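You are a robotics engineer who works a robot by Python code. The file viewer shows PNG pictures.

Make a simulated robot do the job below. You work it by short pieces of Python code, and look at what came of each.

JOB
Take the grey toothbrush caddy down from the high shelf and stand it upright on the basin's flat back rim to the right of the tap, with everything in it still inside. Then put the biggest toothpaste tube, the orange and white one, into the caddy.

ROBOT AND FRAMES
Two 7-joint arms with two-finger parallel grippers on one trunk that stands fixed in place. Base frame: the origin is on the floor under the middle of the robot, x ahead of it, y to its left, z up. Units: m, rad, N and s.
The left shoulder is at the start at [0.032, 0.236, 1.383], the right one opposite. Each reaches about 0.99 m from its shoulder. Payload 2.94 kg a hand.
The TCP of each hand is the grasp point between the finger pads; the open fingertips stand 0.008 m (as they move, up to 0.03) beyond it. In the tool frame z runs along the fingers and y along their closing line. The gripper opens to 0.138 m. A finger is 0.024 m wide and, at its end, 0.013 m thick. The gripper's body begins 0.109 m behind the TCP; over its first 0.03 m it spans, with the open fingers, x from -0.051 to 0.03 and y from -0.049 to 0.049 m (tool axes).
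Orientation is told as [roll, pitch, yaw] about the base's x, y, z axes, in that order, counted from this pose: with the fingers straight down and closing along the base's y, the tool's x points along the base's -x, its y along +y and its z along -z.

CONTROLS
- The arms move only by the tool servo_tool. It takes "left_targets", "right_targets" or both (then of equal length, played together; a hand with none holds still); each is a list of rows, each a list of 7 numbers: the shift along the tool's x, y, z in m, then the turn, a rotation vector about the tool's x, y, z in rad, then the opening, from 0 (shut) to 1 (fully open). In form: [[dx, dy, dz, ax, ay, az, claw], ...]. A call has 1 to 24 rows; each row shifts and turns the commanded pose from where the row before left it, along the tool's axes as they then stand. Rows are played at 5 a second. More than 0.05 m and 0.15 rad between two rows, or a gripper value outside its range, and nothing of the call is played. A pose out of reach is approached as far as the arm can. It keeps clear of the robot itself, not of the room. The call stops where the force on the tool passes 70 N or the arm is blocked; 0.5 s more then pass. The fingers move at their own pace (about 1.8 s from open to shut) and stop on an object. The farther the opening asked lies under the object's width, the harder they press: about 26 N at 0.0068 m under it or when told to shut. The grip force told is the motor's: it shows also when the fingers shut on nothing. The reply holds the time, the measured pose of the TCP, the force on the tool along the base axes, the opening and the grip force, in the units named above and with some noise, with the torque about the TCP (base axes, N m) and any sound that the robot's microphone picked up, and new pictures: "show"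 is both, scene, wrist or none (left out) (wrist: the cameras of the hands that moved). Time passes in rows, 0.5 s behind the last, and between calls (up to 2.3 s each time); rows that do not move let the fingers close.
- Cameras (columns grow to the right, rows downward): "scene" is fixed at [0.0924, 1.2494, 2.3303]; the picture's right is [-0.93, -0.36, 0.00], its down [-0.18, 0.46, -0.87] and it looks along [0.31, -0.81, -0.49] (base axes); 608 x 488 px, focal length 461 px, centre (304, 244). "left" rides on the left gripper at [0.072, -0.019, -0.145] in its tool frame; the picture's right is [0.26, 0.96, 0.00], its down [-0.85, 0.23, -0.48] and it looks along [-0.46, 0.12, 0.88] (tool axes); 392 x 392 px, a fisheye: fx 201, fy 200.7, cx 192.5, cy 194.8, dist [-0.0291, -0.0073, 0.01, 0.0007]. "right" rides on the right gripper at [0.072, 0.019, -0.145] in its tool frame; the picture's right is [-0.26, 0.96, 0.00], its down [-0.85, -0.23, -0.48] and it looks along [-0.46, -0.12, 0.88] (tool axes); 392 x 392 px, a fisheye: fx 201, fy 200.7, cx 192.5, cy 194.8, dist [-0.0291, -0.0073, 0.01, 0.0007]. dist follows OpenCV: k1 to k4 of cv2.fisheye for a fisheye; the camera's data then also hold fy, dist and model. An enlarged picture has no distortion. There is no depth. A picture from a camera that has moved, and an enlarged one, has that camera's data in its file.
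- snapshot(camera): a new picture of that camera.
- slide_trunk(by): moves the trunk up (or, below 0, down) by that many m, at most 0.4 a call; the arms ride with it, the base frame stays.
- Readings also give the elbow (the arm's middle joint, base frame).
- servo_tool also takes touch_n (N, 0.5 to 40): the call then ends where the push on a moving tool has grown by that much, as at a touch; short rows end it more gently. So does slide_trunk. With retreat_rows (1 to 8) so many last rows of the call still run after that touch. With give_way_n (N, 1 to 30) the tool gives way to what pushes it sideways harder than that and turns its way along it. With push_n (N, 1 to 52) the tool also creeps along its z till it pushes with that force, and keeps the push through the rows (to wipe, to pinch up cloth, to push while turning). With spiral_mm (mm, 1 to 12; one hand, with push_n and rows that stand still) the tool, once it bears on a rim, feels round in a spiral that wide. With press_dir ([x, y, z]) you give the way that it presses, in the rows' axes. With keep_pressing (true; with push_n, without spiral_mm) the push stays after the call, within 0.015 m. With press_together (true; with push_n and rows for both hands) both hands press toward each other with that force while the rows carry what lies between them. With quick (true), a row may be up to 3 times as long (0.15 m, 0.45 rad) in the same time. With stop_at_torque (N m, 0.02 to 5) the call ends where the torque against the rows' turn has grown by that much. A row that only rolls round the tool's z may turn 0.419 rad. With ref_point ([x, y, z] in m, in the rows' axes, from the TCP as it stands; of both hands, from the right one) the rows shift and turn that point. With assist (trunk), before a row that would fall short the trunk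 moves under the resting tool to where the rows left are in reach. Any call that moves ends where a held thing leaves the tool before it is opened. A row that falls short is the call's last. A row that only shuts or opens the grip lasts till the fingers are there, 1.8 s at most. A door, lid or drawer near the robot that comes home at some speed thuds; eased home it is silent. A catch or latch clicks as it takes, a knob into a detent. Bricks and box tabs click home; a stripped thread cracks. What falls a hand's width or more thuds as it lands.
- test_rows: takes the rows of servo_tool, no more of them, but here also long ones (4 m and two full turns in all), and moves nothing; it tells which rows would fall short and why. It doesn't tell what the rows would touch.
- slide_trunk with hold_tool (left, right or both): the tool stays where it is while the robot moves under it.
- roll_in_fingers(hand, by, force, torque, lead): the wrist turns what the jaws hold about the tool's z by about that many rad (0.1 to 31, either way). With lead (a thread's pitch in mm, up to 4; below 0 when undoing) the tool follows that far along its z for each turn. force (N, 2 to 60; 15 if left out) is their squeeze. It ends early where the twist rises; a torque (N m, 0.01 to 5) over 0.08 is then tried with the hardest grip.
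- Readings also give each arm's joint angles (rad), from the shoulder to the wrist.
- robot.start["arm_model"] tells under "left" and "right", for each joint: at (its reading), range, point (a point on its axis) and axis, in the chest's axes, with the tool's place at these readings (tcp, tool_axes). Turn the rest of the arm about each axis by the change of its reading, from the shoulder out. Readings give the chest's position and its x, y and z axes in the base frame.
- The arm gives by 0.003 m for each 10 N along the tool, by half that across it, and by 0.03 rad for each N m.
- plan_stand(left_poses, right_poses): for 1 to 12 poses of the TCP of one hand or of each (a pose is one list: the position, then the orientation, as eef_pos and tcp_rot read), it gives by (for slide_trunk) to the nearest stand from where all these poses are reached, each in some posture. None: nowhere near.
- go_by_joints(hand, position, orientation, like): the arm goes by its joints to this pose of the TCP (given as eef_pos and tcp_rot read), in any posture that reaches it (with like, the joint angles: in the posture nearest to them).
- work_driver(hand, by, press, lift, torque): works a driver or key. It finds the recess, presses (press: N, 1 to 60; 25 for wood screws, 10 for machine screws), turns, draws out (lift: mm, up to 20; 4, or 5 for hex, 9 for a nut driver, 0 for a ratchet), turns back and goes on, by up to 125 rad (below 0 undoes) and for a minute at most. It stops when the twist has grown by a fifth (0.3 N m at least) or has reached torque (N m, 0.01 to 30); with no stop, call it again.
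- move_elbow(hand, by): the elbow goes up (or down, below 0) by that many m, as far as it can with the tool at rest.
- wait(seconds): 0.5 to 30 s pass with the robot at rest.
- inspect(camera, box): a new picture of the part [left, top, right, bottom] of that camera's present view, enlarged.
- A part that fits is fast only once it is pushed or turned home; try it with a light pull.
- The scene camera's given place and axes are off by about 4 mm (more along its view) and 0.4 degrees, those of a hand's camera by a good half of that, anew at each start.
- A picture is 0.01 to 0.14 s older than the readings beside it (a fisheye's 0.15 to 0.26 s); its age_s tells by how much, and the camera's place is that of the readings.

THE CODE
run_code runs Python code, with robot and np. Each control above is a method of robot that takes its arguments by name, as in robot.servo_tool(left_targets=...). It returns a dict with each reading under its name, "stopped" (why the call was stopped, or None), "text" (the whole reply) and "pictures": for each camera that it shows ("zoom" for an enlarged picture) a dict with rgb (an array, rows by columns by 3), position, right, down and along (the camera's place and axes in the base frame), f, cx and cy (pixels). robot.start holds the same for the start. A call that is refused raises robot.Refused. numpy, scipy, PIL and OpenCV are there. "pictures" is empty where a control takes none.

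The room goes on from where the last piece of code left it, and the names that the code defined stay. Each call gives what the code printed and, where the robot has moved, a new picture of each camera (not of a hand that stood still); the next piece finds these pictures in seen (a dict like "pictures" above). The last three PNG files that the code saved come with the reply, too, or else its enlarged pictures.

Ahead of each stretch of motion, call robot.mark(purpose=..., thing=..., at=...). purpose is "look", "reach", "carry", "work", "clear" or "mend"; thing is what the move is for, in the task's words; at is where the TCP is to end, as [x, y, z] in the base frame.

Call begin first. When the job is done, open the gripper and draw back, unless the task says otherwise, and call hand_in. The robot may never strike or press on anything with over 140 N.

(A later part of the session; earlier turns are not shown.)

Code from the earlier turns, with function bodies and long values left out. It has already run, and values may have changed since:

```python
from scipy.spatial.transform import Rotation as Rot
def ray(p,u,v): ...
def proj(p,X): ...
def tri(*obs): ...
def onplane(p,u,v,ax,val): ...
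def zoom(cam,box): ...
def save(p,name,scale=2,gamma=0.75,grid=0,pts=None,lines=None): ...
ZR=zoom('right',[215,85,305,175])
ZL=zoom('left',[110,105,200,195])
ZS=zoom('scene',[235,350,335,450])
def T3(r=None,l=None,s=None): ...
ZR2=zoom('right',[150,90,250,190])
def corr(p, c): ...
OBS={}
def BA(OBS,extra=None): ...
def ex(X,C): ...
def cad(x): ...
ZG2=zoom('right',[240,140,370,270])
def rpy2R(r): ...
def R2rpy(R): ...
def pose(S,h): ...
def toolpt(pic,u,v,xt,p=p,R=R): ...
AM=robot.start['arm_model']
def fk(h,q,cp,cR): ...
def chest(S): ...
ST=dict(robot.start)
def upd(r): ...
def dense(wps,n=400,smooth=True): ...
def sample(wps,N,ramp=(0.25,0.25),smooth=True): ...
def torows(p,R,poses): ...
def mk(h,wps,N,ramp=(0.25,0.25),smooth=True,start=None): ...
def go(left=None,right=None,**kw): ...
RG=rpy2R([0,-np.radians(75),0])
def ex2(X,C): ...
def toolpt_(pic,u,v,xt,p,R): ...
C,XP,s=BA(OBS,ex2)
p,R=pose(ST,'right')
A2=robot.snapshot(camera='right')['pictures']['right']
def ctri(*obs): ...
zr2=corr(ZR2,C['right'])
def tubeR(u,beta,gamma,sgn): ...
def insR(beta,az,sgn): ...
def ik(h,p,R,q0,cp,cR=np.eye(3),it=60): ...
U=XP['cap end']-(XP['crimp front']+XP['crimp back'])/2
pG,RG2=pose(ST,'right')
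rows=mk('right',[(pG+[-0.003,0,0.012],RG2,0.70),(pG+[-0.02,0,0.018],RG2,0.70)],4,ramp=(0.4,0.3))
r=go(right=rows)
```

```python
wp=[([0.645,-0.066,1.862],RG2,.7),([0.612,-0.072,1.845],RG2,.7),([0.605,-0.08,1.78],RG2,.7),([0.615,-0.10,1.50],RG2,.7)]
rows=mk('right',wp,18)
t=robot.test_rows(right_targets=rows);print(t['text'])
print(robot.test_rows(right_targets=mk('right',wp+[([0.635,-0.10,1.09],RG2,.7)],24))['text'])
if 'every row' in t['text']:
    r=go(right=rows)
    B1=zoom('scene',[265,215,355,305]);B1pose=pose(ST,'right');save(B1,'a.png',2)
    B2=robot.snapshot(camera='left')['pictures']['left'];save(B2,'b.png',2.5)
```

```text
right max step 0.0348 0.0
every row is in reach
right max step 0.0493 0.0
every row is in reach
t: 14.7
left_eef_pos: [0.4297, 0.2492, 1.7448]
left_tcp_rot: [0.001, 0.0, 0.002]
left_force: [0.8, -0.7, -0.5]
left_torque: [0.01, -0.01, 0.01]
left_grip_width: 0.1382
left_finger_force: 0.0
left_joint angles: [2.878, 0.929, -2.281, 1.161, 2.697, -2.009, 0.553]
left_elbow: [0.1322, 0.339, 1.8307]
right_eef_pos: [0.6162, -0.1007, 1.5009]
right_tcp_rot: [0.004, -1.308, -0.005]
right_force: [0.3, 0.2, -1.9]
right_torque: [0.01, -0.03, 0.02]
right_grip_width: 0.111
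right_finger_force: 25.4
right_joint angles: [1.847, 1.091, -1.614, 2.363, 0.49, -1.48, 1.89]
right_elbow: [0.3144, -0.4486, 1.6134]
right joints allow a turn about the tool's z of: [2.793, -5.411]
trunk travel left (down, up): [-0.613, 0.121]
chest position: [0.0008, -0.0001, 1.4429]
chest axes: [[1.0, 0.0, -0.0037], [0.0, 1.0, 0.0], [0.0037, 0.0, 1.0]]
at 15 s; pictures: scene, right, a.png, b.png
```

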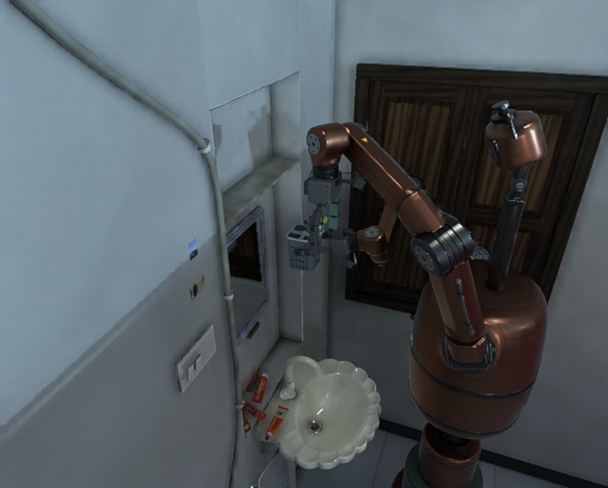

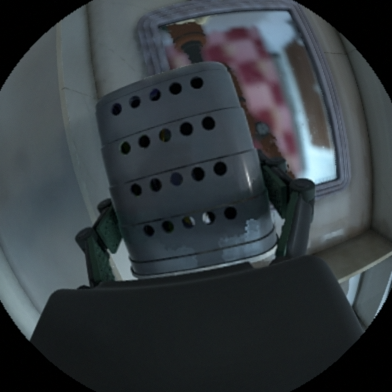

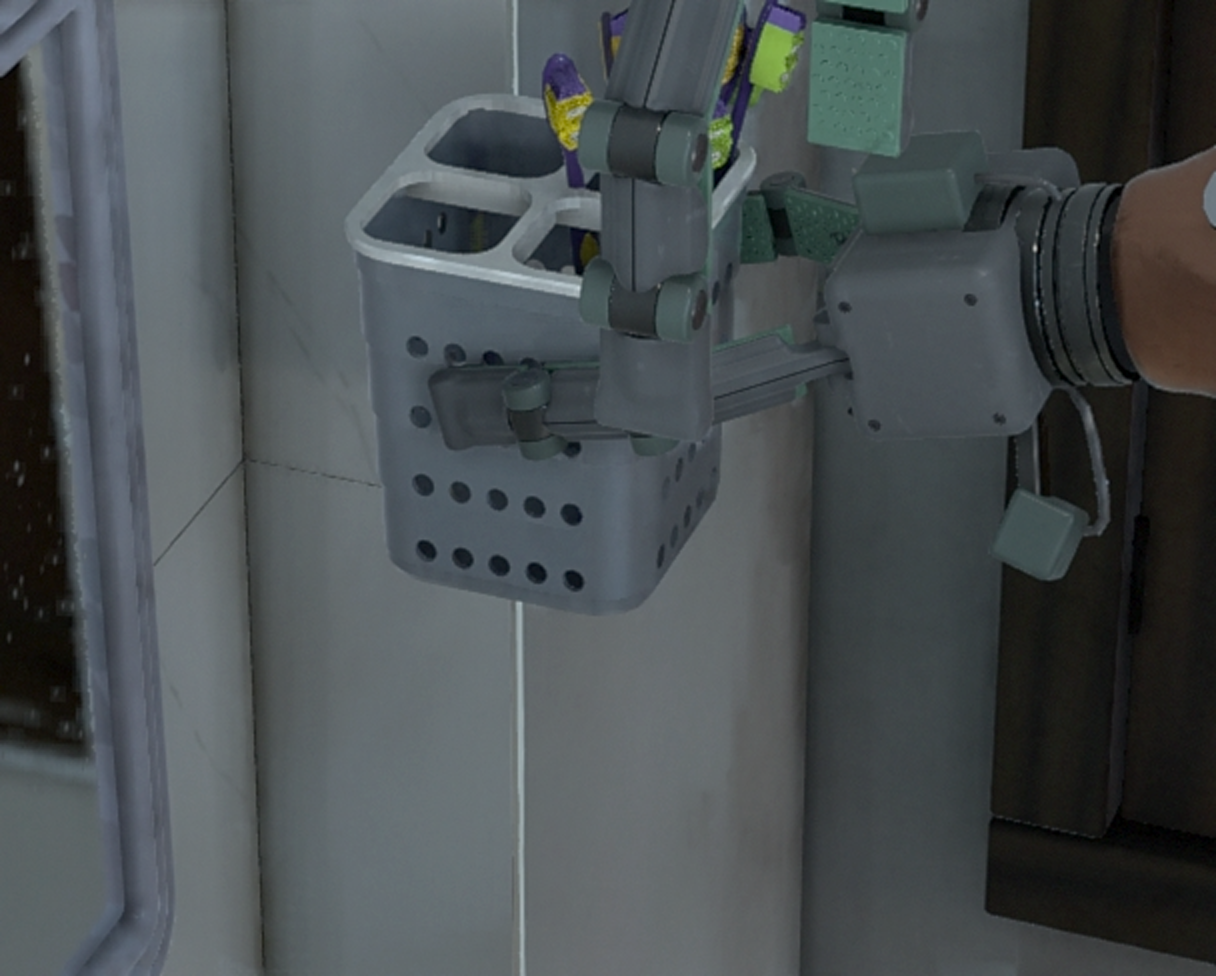

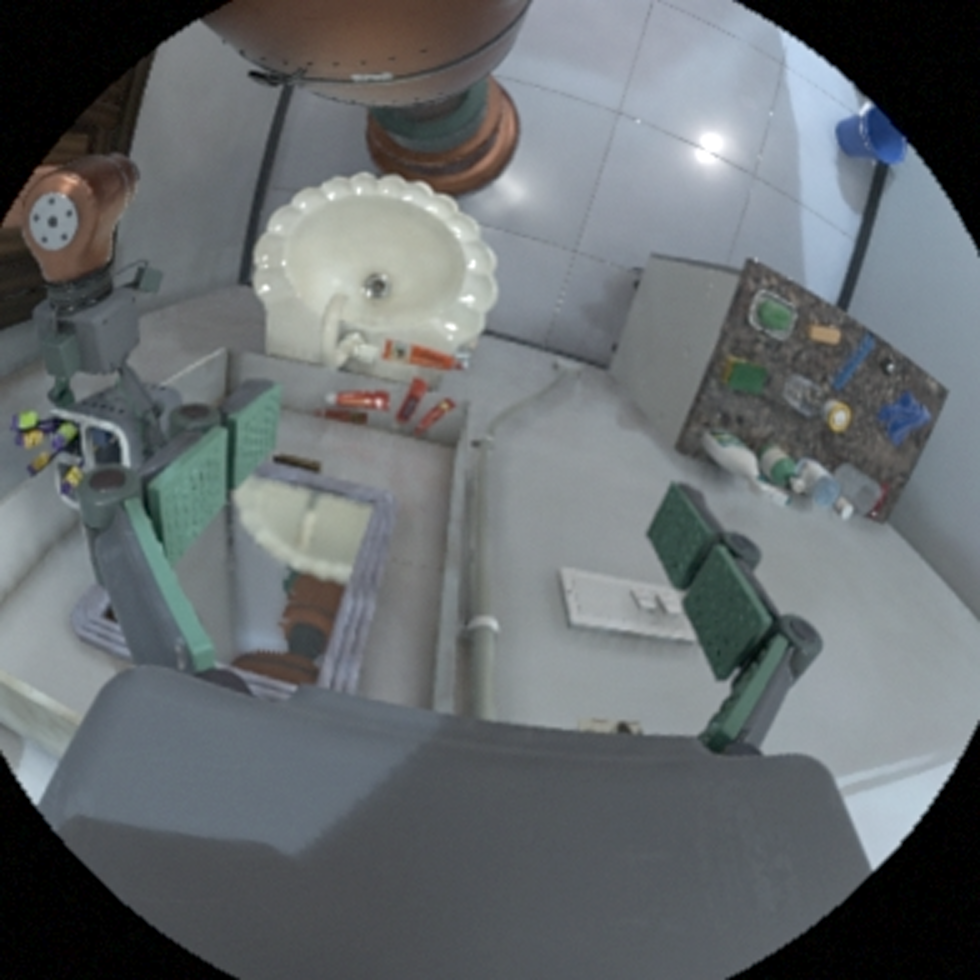

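```python
r=upd(robot.slide_trunk(by=-0.15));print(r['stopped'],r['right_eef_pos'],r['right_tcp_rot'],r['chest position'])
rows=mk('right',[([0.627,-0.103,1.12],RG2,.7),([0.635,-0.102,0.972],RG2,.7)],17,ramp=(0.2,0.45))
t=robot.test_rows(right_targets=rows);print(t['text'])
if 'every row' in t['text'] and not r['stopped']:
    r=go(right=rows)
    D1=zoom('scene',[265,305,355,395]);D1pose=pose(ST,'right');save(D1,'a.png',2)
    D2f=robot.snapshot(camera='left')['pictures']['left'];u,v=proj(D2f,[0.62,-0.10,0.95]);print(u,v)
    D2=zoom('left',[int(u-42),int(v-42),int(u+42),int(v+42)]);save(D2,'b.png',2.5)
    D3=robot.snapshot(camera='right')['pictures']['right'];save(D3,'c.png',2.5)
```

```text
None [0.6169, -0.1023, 1.3516] [0.002, -1.308, -0.005] [0.0113, -0.0002, 1.2917]
right max step 0.0331 0.001
every row is in reach
t: 21.0
left_eef_pos: [0.4295, 0.2487, 1.5946]
left_tcp_rot: [0.001, 0.0, 0.002]
left_force: [-1.4, -1.2, -0.3]
left_torque: [0.02, 0.01, 0.0]
left_grip_width: 0.1382
left_finger_force: 0.0
left_joint angles: [2.934, 0.948, -2.292, 1.194, 2.702, -2.011, 0.571]
left_elbow: [0.1309, 0.3465, 1.6793]
right_eef_pos: [0.6328, -0.1019, 0.9709]
right_tcp_rot: [-0.005, -1.301, 0.012]
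right_force: [-0.6, 0.1, -1.8]
right_torque: [0.0, -0.07, -0.01]
right_grip_width: 0.111
right_finger_force: 25.6
right_joint angles: [0.724, 0.696, -1.356, 1.892, -0.524, -1.321, 1.73]
right_elbow: [0.2799, -0.4357, 1.0704]
right joints allow a turn about the tool's z of: [2.269, -5.76]
trunk travel left (down, up): [-0.463, 0.271]
chest position: [0.0117, -0.0002, 1.2916]
chest axes: [[0.9995, 0.0, -0.0306], [0.0, 1.0, 0.0], [0.0306, 0.0, 0.9995]]
102.01075971013022 141.33813505187254
at 21 s; pictures: scene, right, left, a.png, b.png, c.png
```

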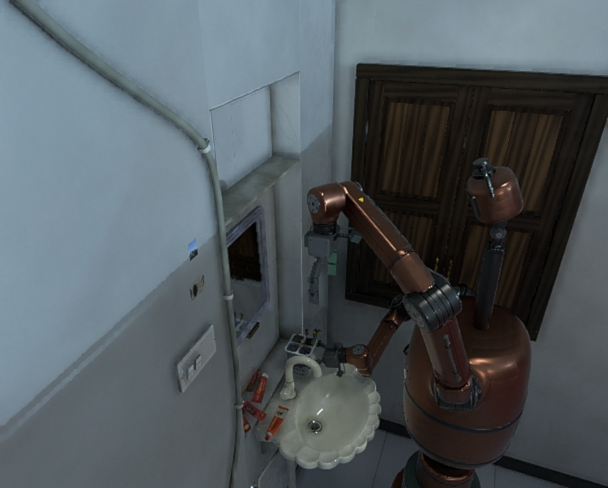

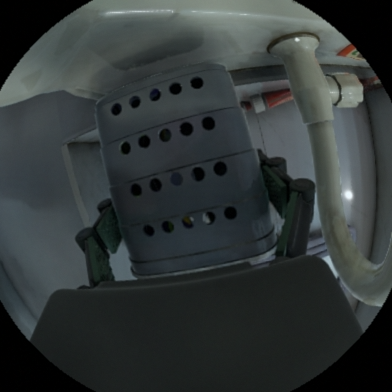

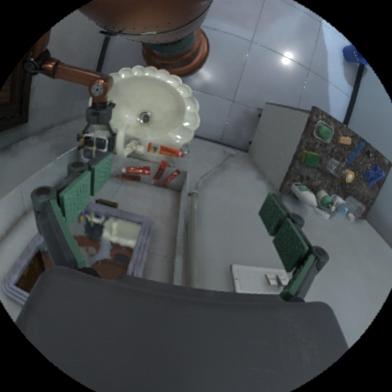

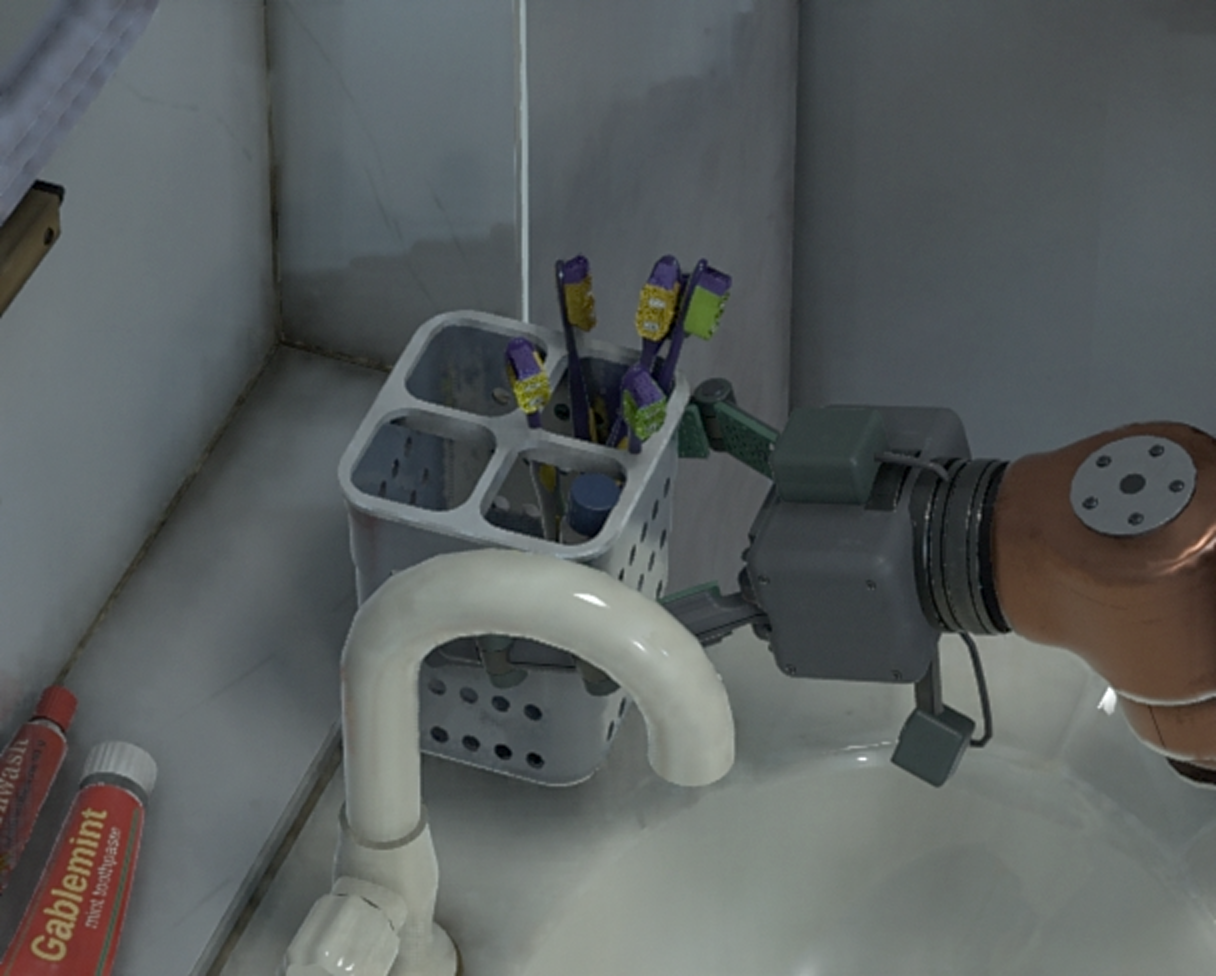

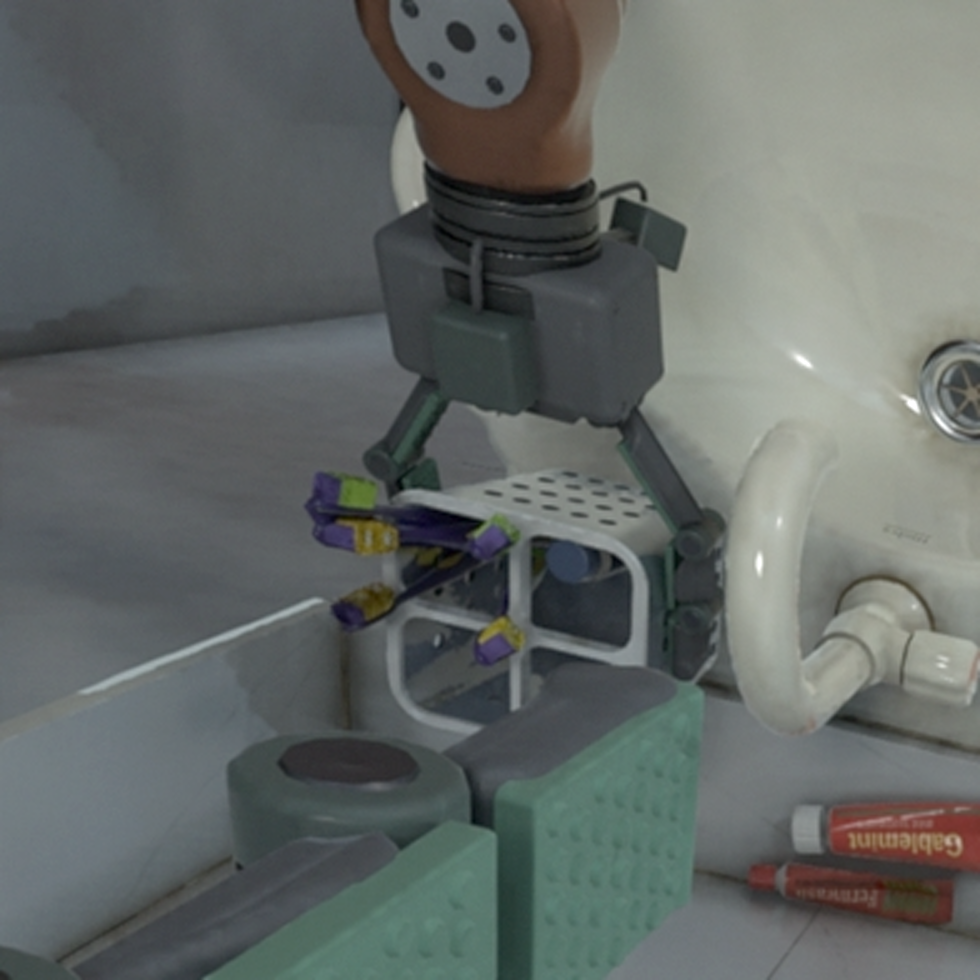

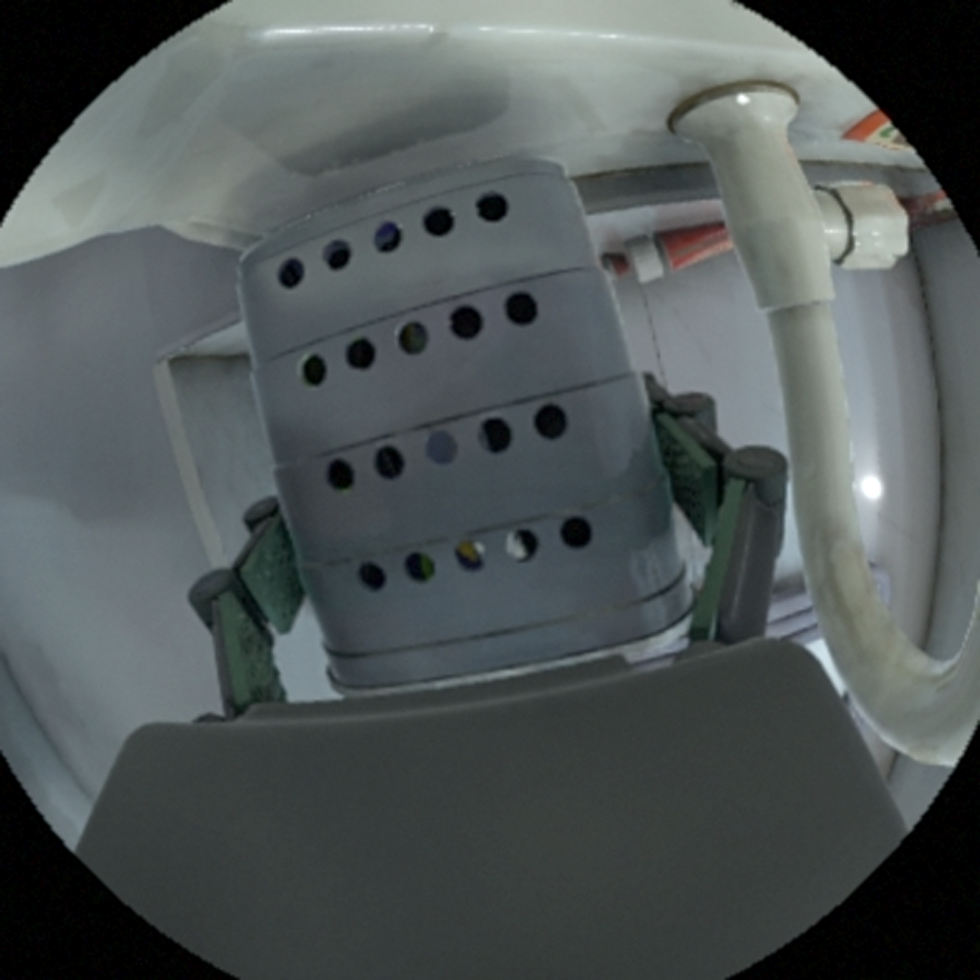

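```python
D4=zoom('right',[255,20,375,120]);save(D4,'a.png',2.5)
def rr(cx,cy,z,a,b,r,yaw=0):
    L=[]
    for k,(sx,sy) in enumerate([(1,1),(-1,1),(-1,-1),(1,-1)]):
        for t in np.linspace(0,np.pi/2,6)+k*np.pi/2:
            L.append([sx*(a-r)+r*np.cos(t),sy*(b-r)+r*np.sin(t),0])
    L.append(L[0]);return np.array(L)@Rot.from_euler('z',yaw).as_matrix().T+[cx,cy,z]
save(corr(ZR2,C['right']),'b.png',2.5,lines=[rr(0.639,-0.102,0.854,0.0465,0.0495,0.015),rr(0.633,0.0285,0.854,0.0275,0.0275,0.0275)])
save(corr(D4,C['right']),'c.png',2.5,lines=[rr(0.633,0.0285,0.854,0.0275,0.0275,0.0275)],pts=[XP['crimp front'],XP['crimp back']])
o=fk('right',ST['right_joint angles'],*chest(ST));print(o[2].round(3),o[3].round(2))
```

```text
[[ 0.031 -0.175  1.291]
 [ 0.046 -0.248  1.296]
 [ 0.113 -0.312  1.232]
 [ 0.281 -0.436  1.071]
 [ 0.324 -0.339  1.027]
 [ 0.385 -0.103  1.039]
 [ 0.438 -0.103  1.024]] [[ 0.01 -0.96  0.3 ]
 [-0.77 -0.2  -0.61]
 [ 0.59 -0.57 -0.56]
 [ 0.7   0.02  0.71]
 [ 0.19  0.96 -0.21]
 [ 0.26  0.16  0.95]
 [ 0.96  0.01 -0.27]]
at 21 s; pictures: a.png, b.png, c.png
```

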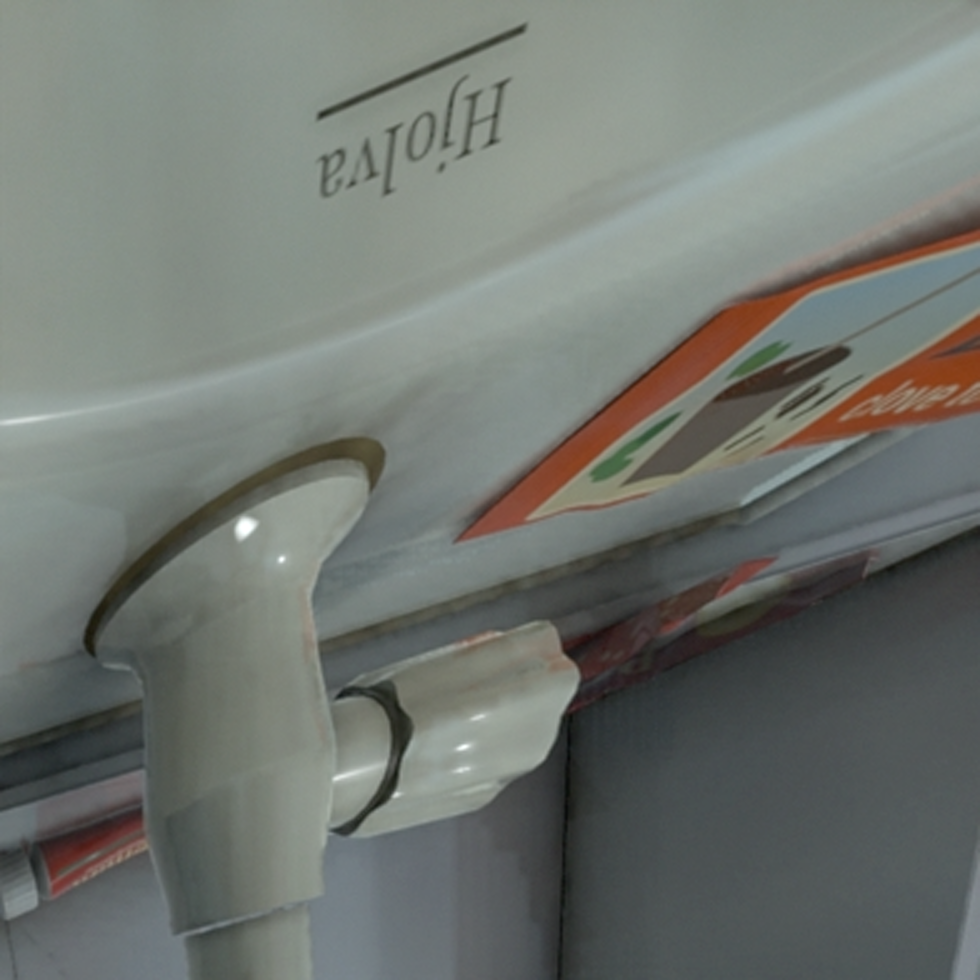

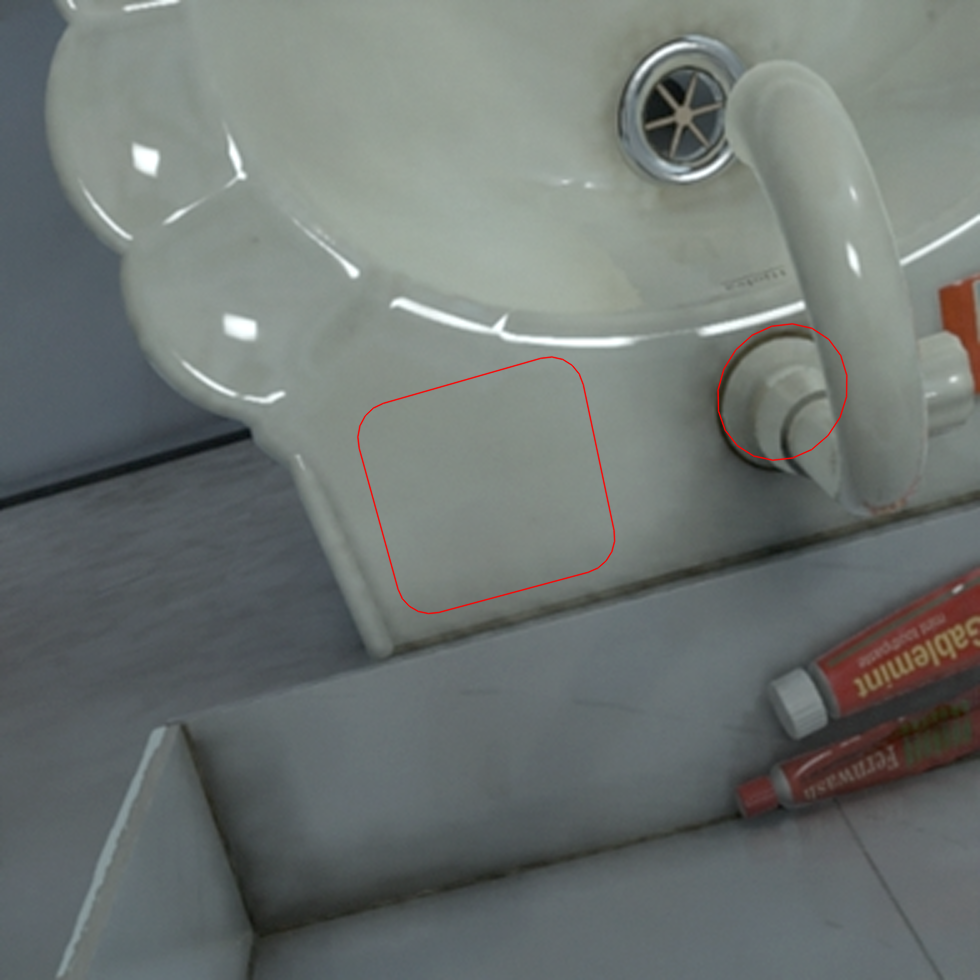

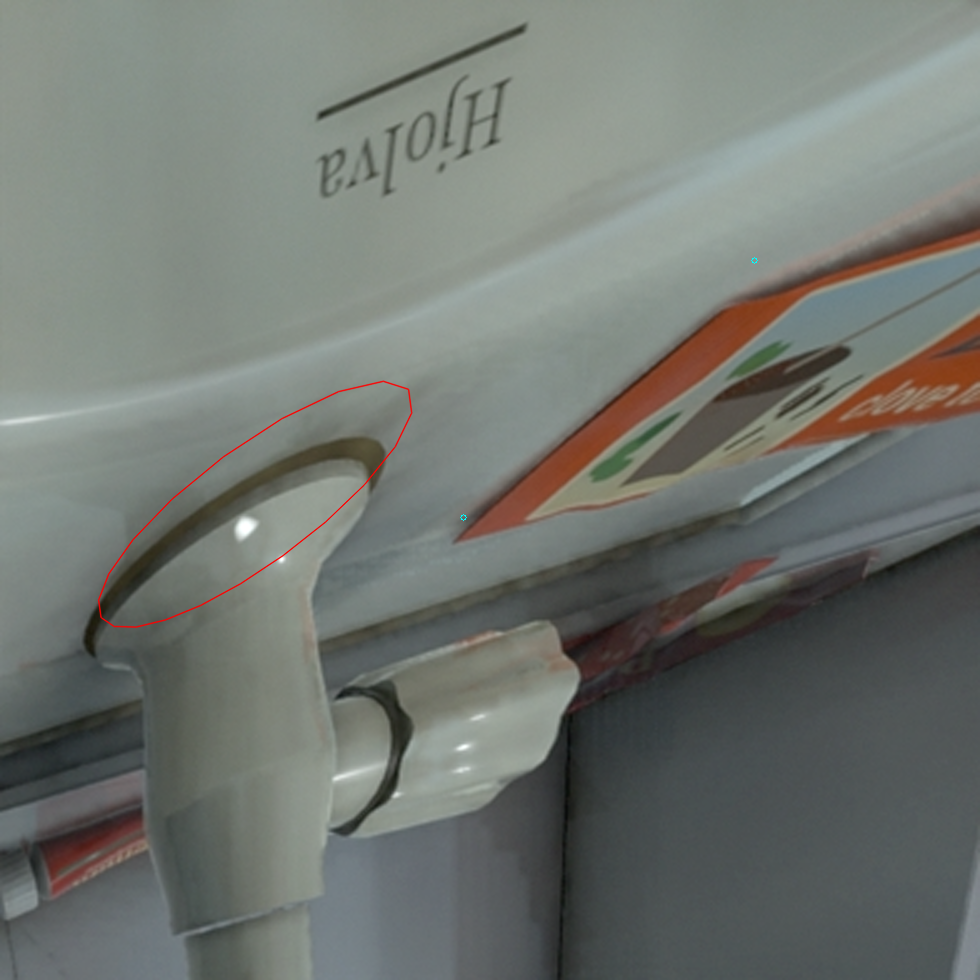

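```python
OBS['crimp front'].append(('right',D4,726/2.5,309/2.5));OBS['crimp back'].append(('right',D4,455/2.5,542/2.5))
C,XP,s=BA(OBS,ex2)
print(s.cost,{k:v.round(4) for k,v in C.items()})
for k in ['crimp front','crimp back','cap end','niche corner','nr','h02']: print(k,XP[k].round(4))
rows=mk('right',[([0.635,-0.101,0.958],RG2,.7),([0.635,-0.101,0.935],RG2,.7)],11,ramp=(0.05,0.6))
r=go(right=rows,touch_n=3)
save(zoom('scene',[265,315,355,405]),'a.png',2)
save(zoom('right',[85,30,245,190]),'b.png',2.5)
```

```text
13.458952110640833 {'scene': array([-0.0048, -0.0083,  0.0007,  0.0001,  0.001 ,  0.004 ]), 'right': array([-0.0005, -0.0001, -0.0001,  0.0028,  0.0021, -0.003 ]), 'left': array([-0.0026,  0.0025, -0.0007,  0.    ,  0.0004,  0.0013])}
crimp front [0.6109 0.0973 0.8591]
crimp back [0.656  0.0979 0.8607]
cap end [0.6269 0.2685 0.8809]
niche corner [0.6992 0.3077 0.8754]
nr [ 0.7008 -0.2605  0.8774]
h02 [ 0.6996 -0.062   1.8557]
right max step 0.0047 0.003
t: 23.2
left_eef_pos: [0.4295, 0.2488, 1.5946]
left_tcp_rot: [0.001, 0.0, 0.002]
left_force: [-0.2, -0.3, -0.8]
left_torque: [0.01, 0.01, 0.02]
left_grip_width: 0.1382
left_finger_force: 0.0
left_joint angles: [2.934, 0.949, -2.292, 1.196, 2.702, -2.009, 0.572]
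left_elbow: [0.1309, 0.3465, 1.6793]
right_eef_pos: [0.6372, -0.0992, 0.9447]
right_tcp_rot: [0.007, -1.311, -0.009]
right_force: [0.6, 0.8, -2.1]
right_torque: [0.02, -0.06, -0.04]
right_grip_width: 0.111
right_finger_force: 26.0
right_joint angles: [0.705, 0.665, -1.375, 1.808, -0.572, -1.293, 1.784]
right_elbow: [0.2781, -0.426, 1.0648]
right joints allow a turn about the tool's z of: [2.094, -5.76]
trunk travel left (down, up): [-0.463, 0.271]
chest position: [0.0117, -0.0002, 1.2919]
chest axes: [[0.9995, 0.0, -0.0304], [0.0, 1.0, 0.0], [0.0304, 0.0, 0.9995]]
stopped in row 8 (right hand): the force on the tool changed by as much as was asked; the commanded pose now lies on the row's line, as far along as the tool got
at 23 s; pictures: scene, right, a.png, b.png
```

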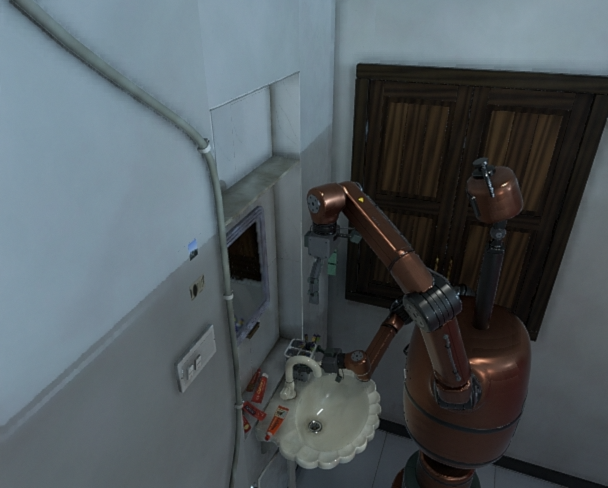

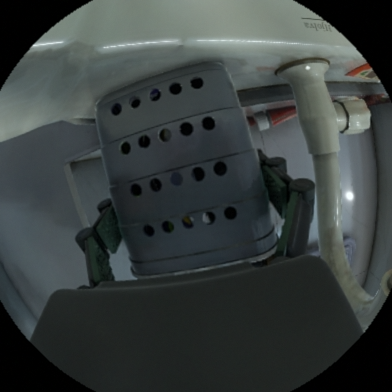

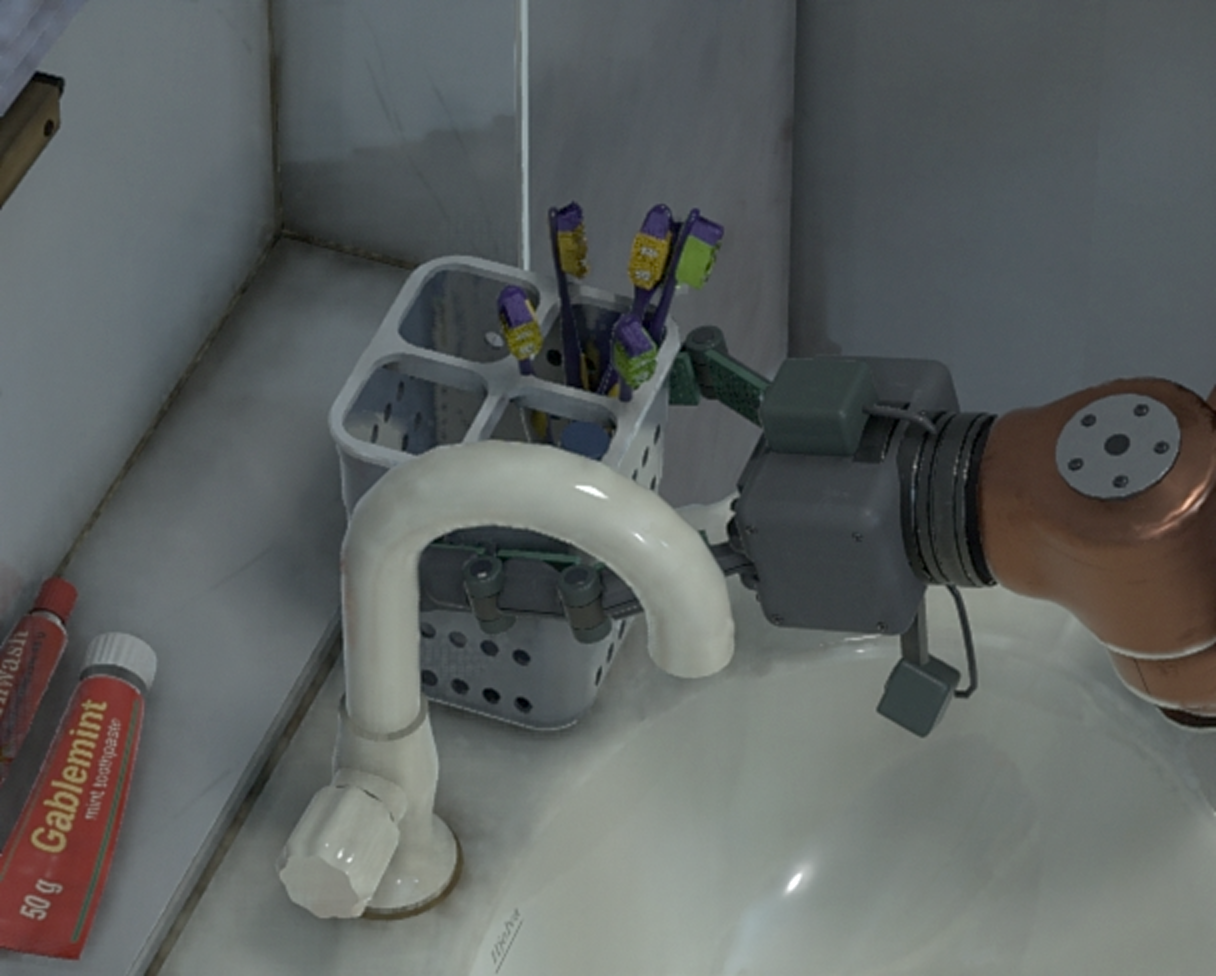

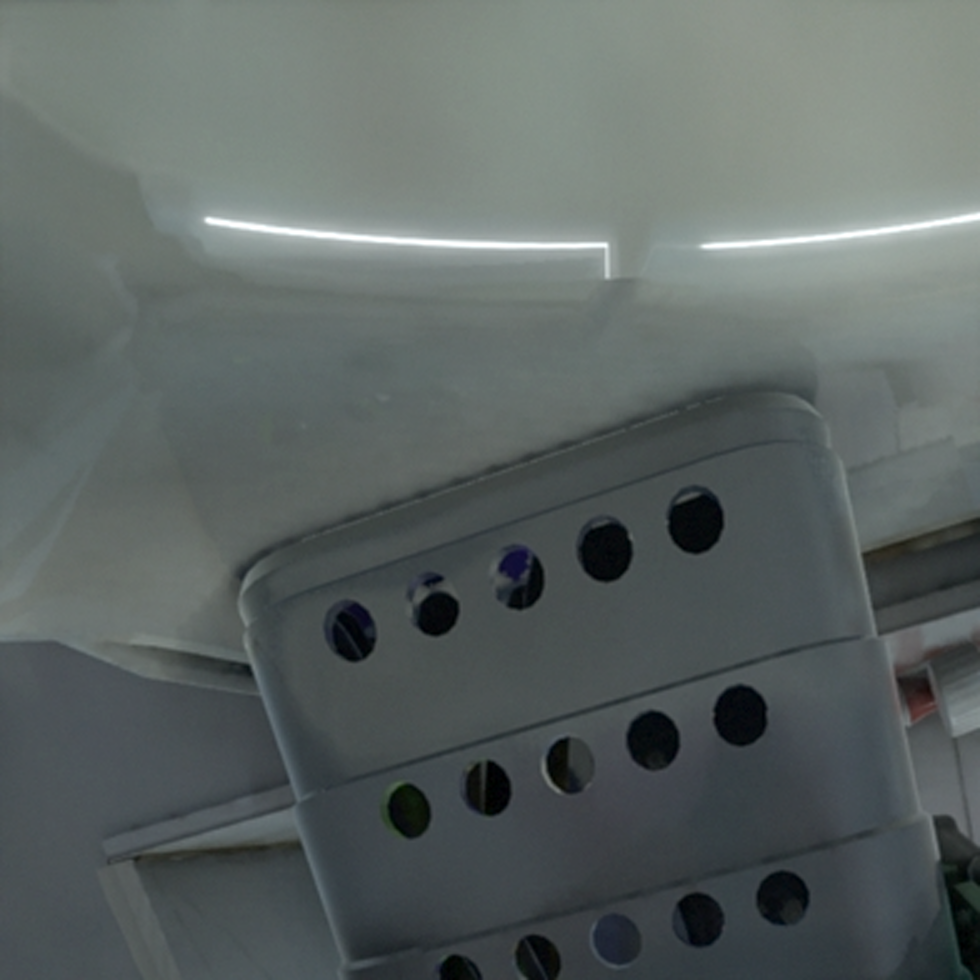

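```python
print('side wall',onplane(corr(robot.start['pictures']['scene'],C['scene']),333,130,0,0.699))
robot.mark(purpose='clear',thing='grey toothbrush caddy',at=[0.525,-0.19,1.02])
p,R=pose(ST,'right')
d=R.T@np.array([0,0,-0.0006])
r=go(right=[[*map(float,d),0,0,0,0.80],[0,0,0,0,0,0,0.96]])
p,R=pose(ST,'right')
RP=rpy2R([0,-np.radians(66),np.radians(24)])
rows=mk('right',[(p+[-0.045,-0.001,0.005],R,.96),(p+[-0.08,-0.006,0.012],R,.96),([0.525,-0.19,1.02],RP,1.0)],13)
t=robot.test_rows(right_targets=rows);print(t['text'])
if 'every row' in t['text'] and ST['right_grip_width']>0.128:
    r=go(right=rows)
E1=zoom('scene',[265,315,345,395]);save(E1,'a.png',2)
E2=robot.snapshot(camera='right')['pictures']['right'];save(E2,'b.png',2.5)
E3=zoom('left',[62,102,138,178]);save(E3,'c.png',2.5)
```

```text
side wall [ 0.699  -0.6468  1.7631]
t: 23.9
left_eef_pos: [0.4295, 0.2487, 1.5946]
left_tcp_rot: [0.001, 0.0, 0.002]
left_force: [-0.8, 0.0, 0.1]
left_torque: [0.03, 0.01, -0.04]
left_grip_width: 0.1382
left_finger_force: 0.1
left_joint angles: [2.934, 0.948, -2.292, 1.196, 2.702, -2.009, 0.572]
left_elbow: [0.1309, 0.3465, 1.6793]
right_eef_pos: [0.6368, -0.0993, 0.9447]
right_tcp_rot: [0.009, -1.311, -0.011]
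right_force: [0.0, 0.5, 0.1]
right_torque: [-0.01, 0.04, -0.04]
right_grip_width: 0.1322
right_finger_force: 0.0
right_joint angles: [0.703, 0.665, -1.375, 1.81, -0.576, -1.293, 1.785]
right_elbow: [0.2759, -0.4283, 1.0597]
right joints allow a turn about the tool's z of: [2.094, -5.76]
trunk travel left (down, up): [-0.463, 0.271]
chest position: [0.0116, -0.0002, 1.292]
chest axes: [[0.9995, 0.0, -0.0304], [0.0, 1.0, 0.0], [0.0304, 0.0, 0.9995]]
right max step 0.0238 0.072
every row is in reach
t: 26.4
left_eef_pos: [0.4278, 0.2515, 1.5938]
left_tcp_rot: [-0.001, 0.0, 0.0]
left_force: [-0.4, -0.5, -0.3]
left_torque: [0.0, -0.02, -0.02]
left_grip_width: 0.1382
left_finger_force: 0.0
left_joint angles: [2.932, 0.948, -2.29, 1.194, 2.702, -2.009, 0.571]
left_elbow: [0.1302, 0.3431, 1.6812]
right_eef_pos: [0.5299, -0.1371, 0.988]
right_tcp_rot: [0.001, -1.217, 0.248]
right_force: [0.4, -0.3, 0.1]
right_torque: [0.0, 0.03, 0.02]
right_grip_width: 0.1349
right_finger_force: 0.1
right_joint angles: [0.623, 1.035, -1.415, 2.264, -0.567, -1.147, 1.709]
right_elbow: [0.218, -0.5351, 1.128]
right joints allow a turn about the tool's z of: [2.967, -5.585]
the right forearm leant on something, up to 69 N
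trunk travel left (down, up): [-0.463, 0.272]
chest position: [0.0115, 0.0006, 1.293]
chest axes: [[0.9995, 0.0003, -0.0309], [-0.0003, 1.0, -0.0017], [0.0309, 0.0017, 0.9995]]
hardest press of base, trunk or arm so far: 46 N
stops so far: 1
stopped in row 11 (right hand): the arm was blocked (forearm on something outside); the commanded pose is now the measured one
at 26 s; hardest press of base, trunk or arm so far: 46 N; pictures: scene, right, a.png, b.png, c.png
```

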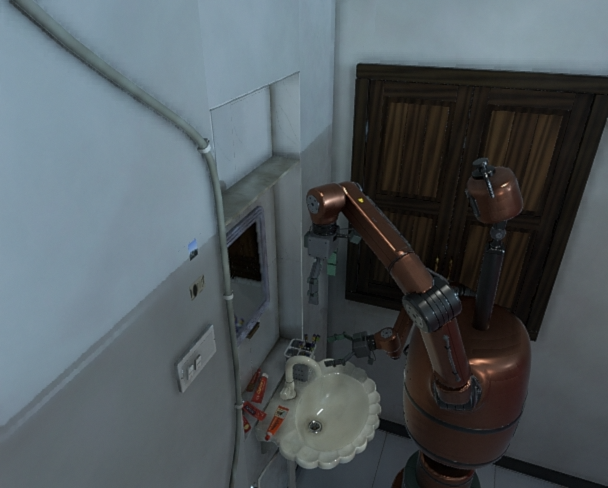

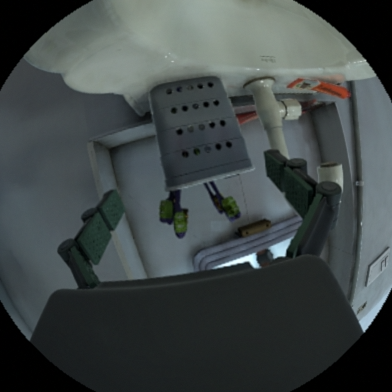

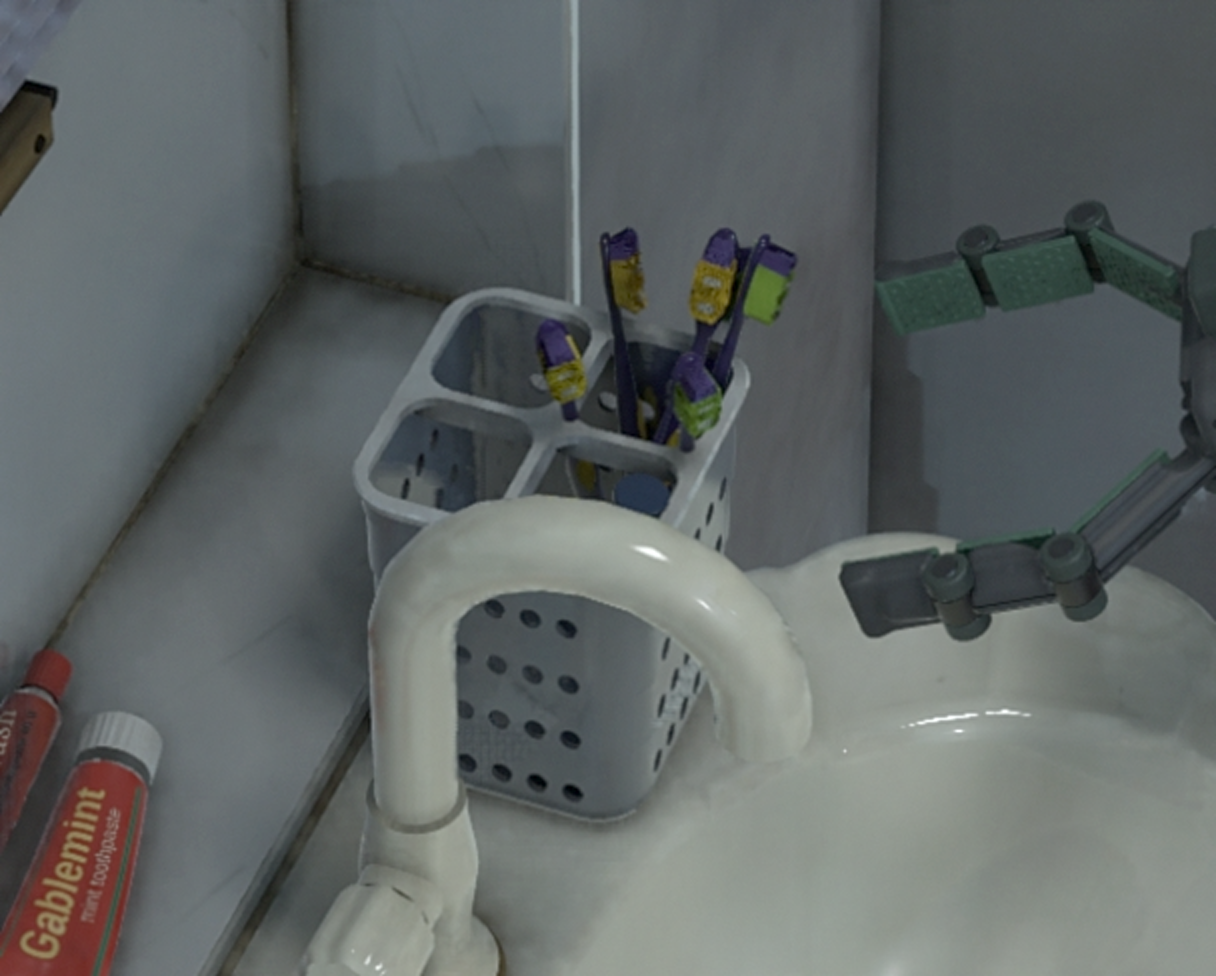

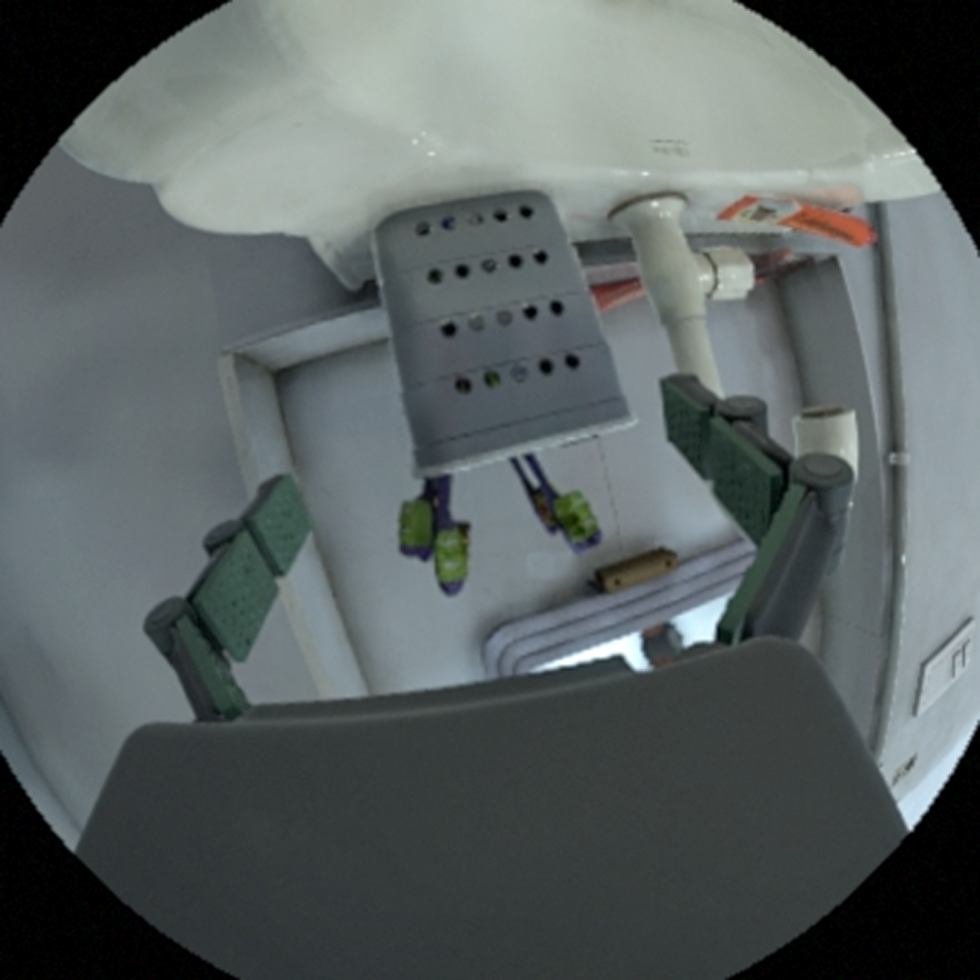

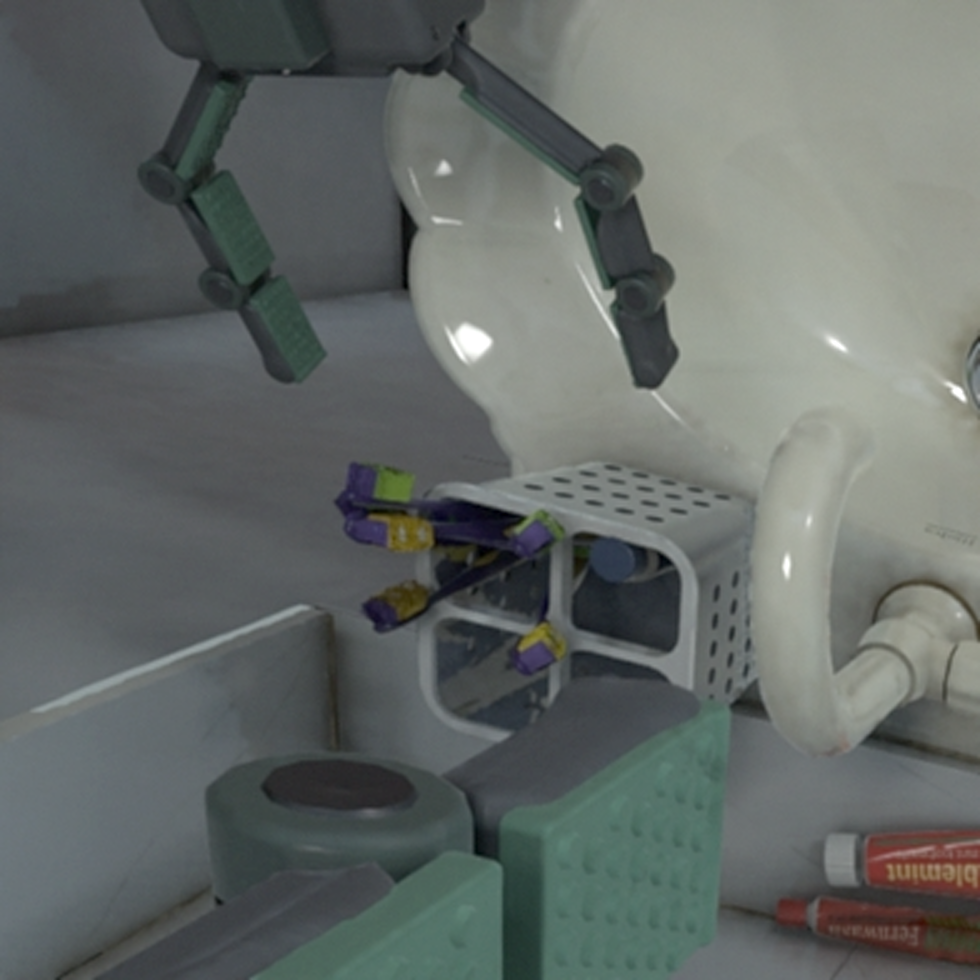

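```python
save(zoom('scene',[340,230,480,370]),'a.png',2,0.5)
robot.mark(purpose='mend',thing='right elbow off the side wall',at=[0.533,-0.131,0.988])
rows=mk('right',[([0.533,-0.131,0.988],rpy2R([0,-1.225,0.09]),0.98)],5,ramp=(0.3,0.4))
for x in rows:x[6]=0.98
r=go(right=rows)
save(zoom('scene',[340,230,480,370]),'b.png',2,0.5)
Sn=robot.snapshot(camera='scene')['pictures']['scene']
im=np.hstack([robot.start['pictures']['scene']['rgb'][40:360,330:],Sn['rgb'][40:360,330:]]);save({'rgb':im},'c.png',2.4,0.55)
```

```text
right max step 0.0021 0.048
t: 28.0
left_eef_pos: [0.4283, 0.2478, 1.5954]
left_tcp_rot: [0.001, 0.0, 0.002]
left_force: [0.3, 0.1, -0.1]
left_torque: [0.03, -0.02, 0.0]
left_grip_width: 0.1382
left_finger_force: 0.1
left_joint angles: [2.932, 0.948, -2.29, 1.196, 2.702, -2.009, 0.574]
left_elbow: [0.1325, 0.3449, 1.6785]
right_eef_pos: [0.5321, -0.1338, 0.9862]
right_tcp_rot: [0.013, -1.224, 0.085]
right_force: [0.7, 0.1, -0.2]
right_torque: [0.01, 0.02, 0.0]
right_grip_width: 0.1349
right_finger_force: 0.1
right_joint angles: [0.611, 0.894, -1.396, 2.244, -0.546, -1.375, 1.667]
right_elbow: [0.2296, -0.5025, 1.0905]
right joints allow a turn about the tool's z of: [2.618, -5.585]
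the right forearm leant on something, up to 15 N
trunk travel left (down, up): [-0.463, 0.272]
chest position: [0.0118, -0.0007, 1.2917]
chest axes: [[0.9995, 0.0001, -0.0303], [-0.0001, 1.0, 0.0003], [0.0303, -0.0003, 0.9995]]
hardest press of base, trunk or arm so far: 46 N
stops so far: 1
at 28 s; hardest press of base, trunk or arm so far: 46 N; pictures: scene, right, a.png, b.png, c.png
```

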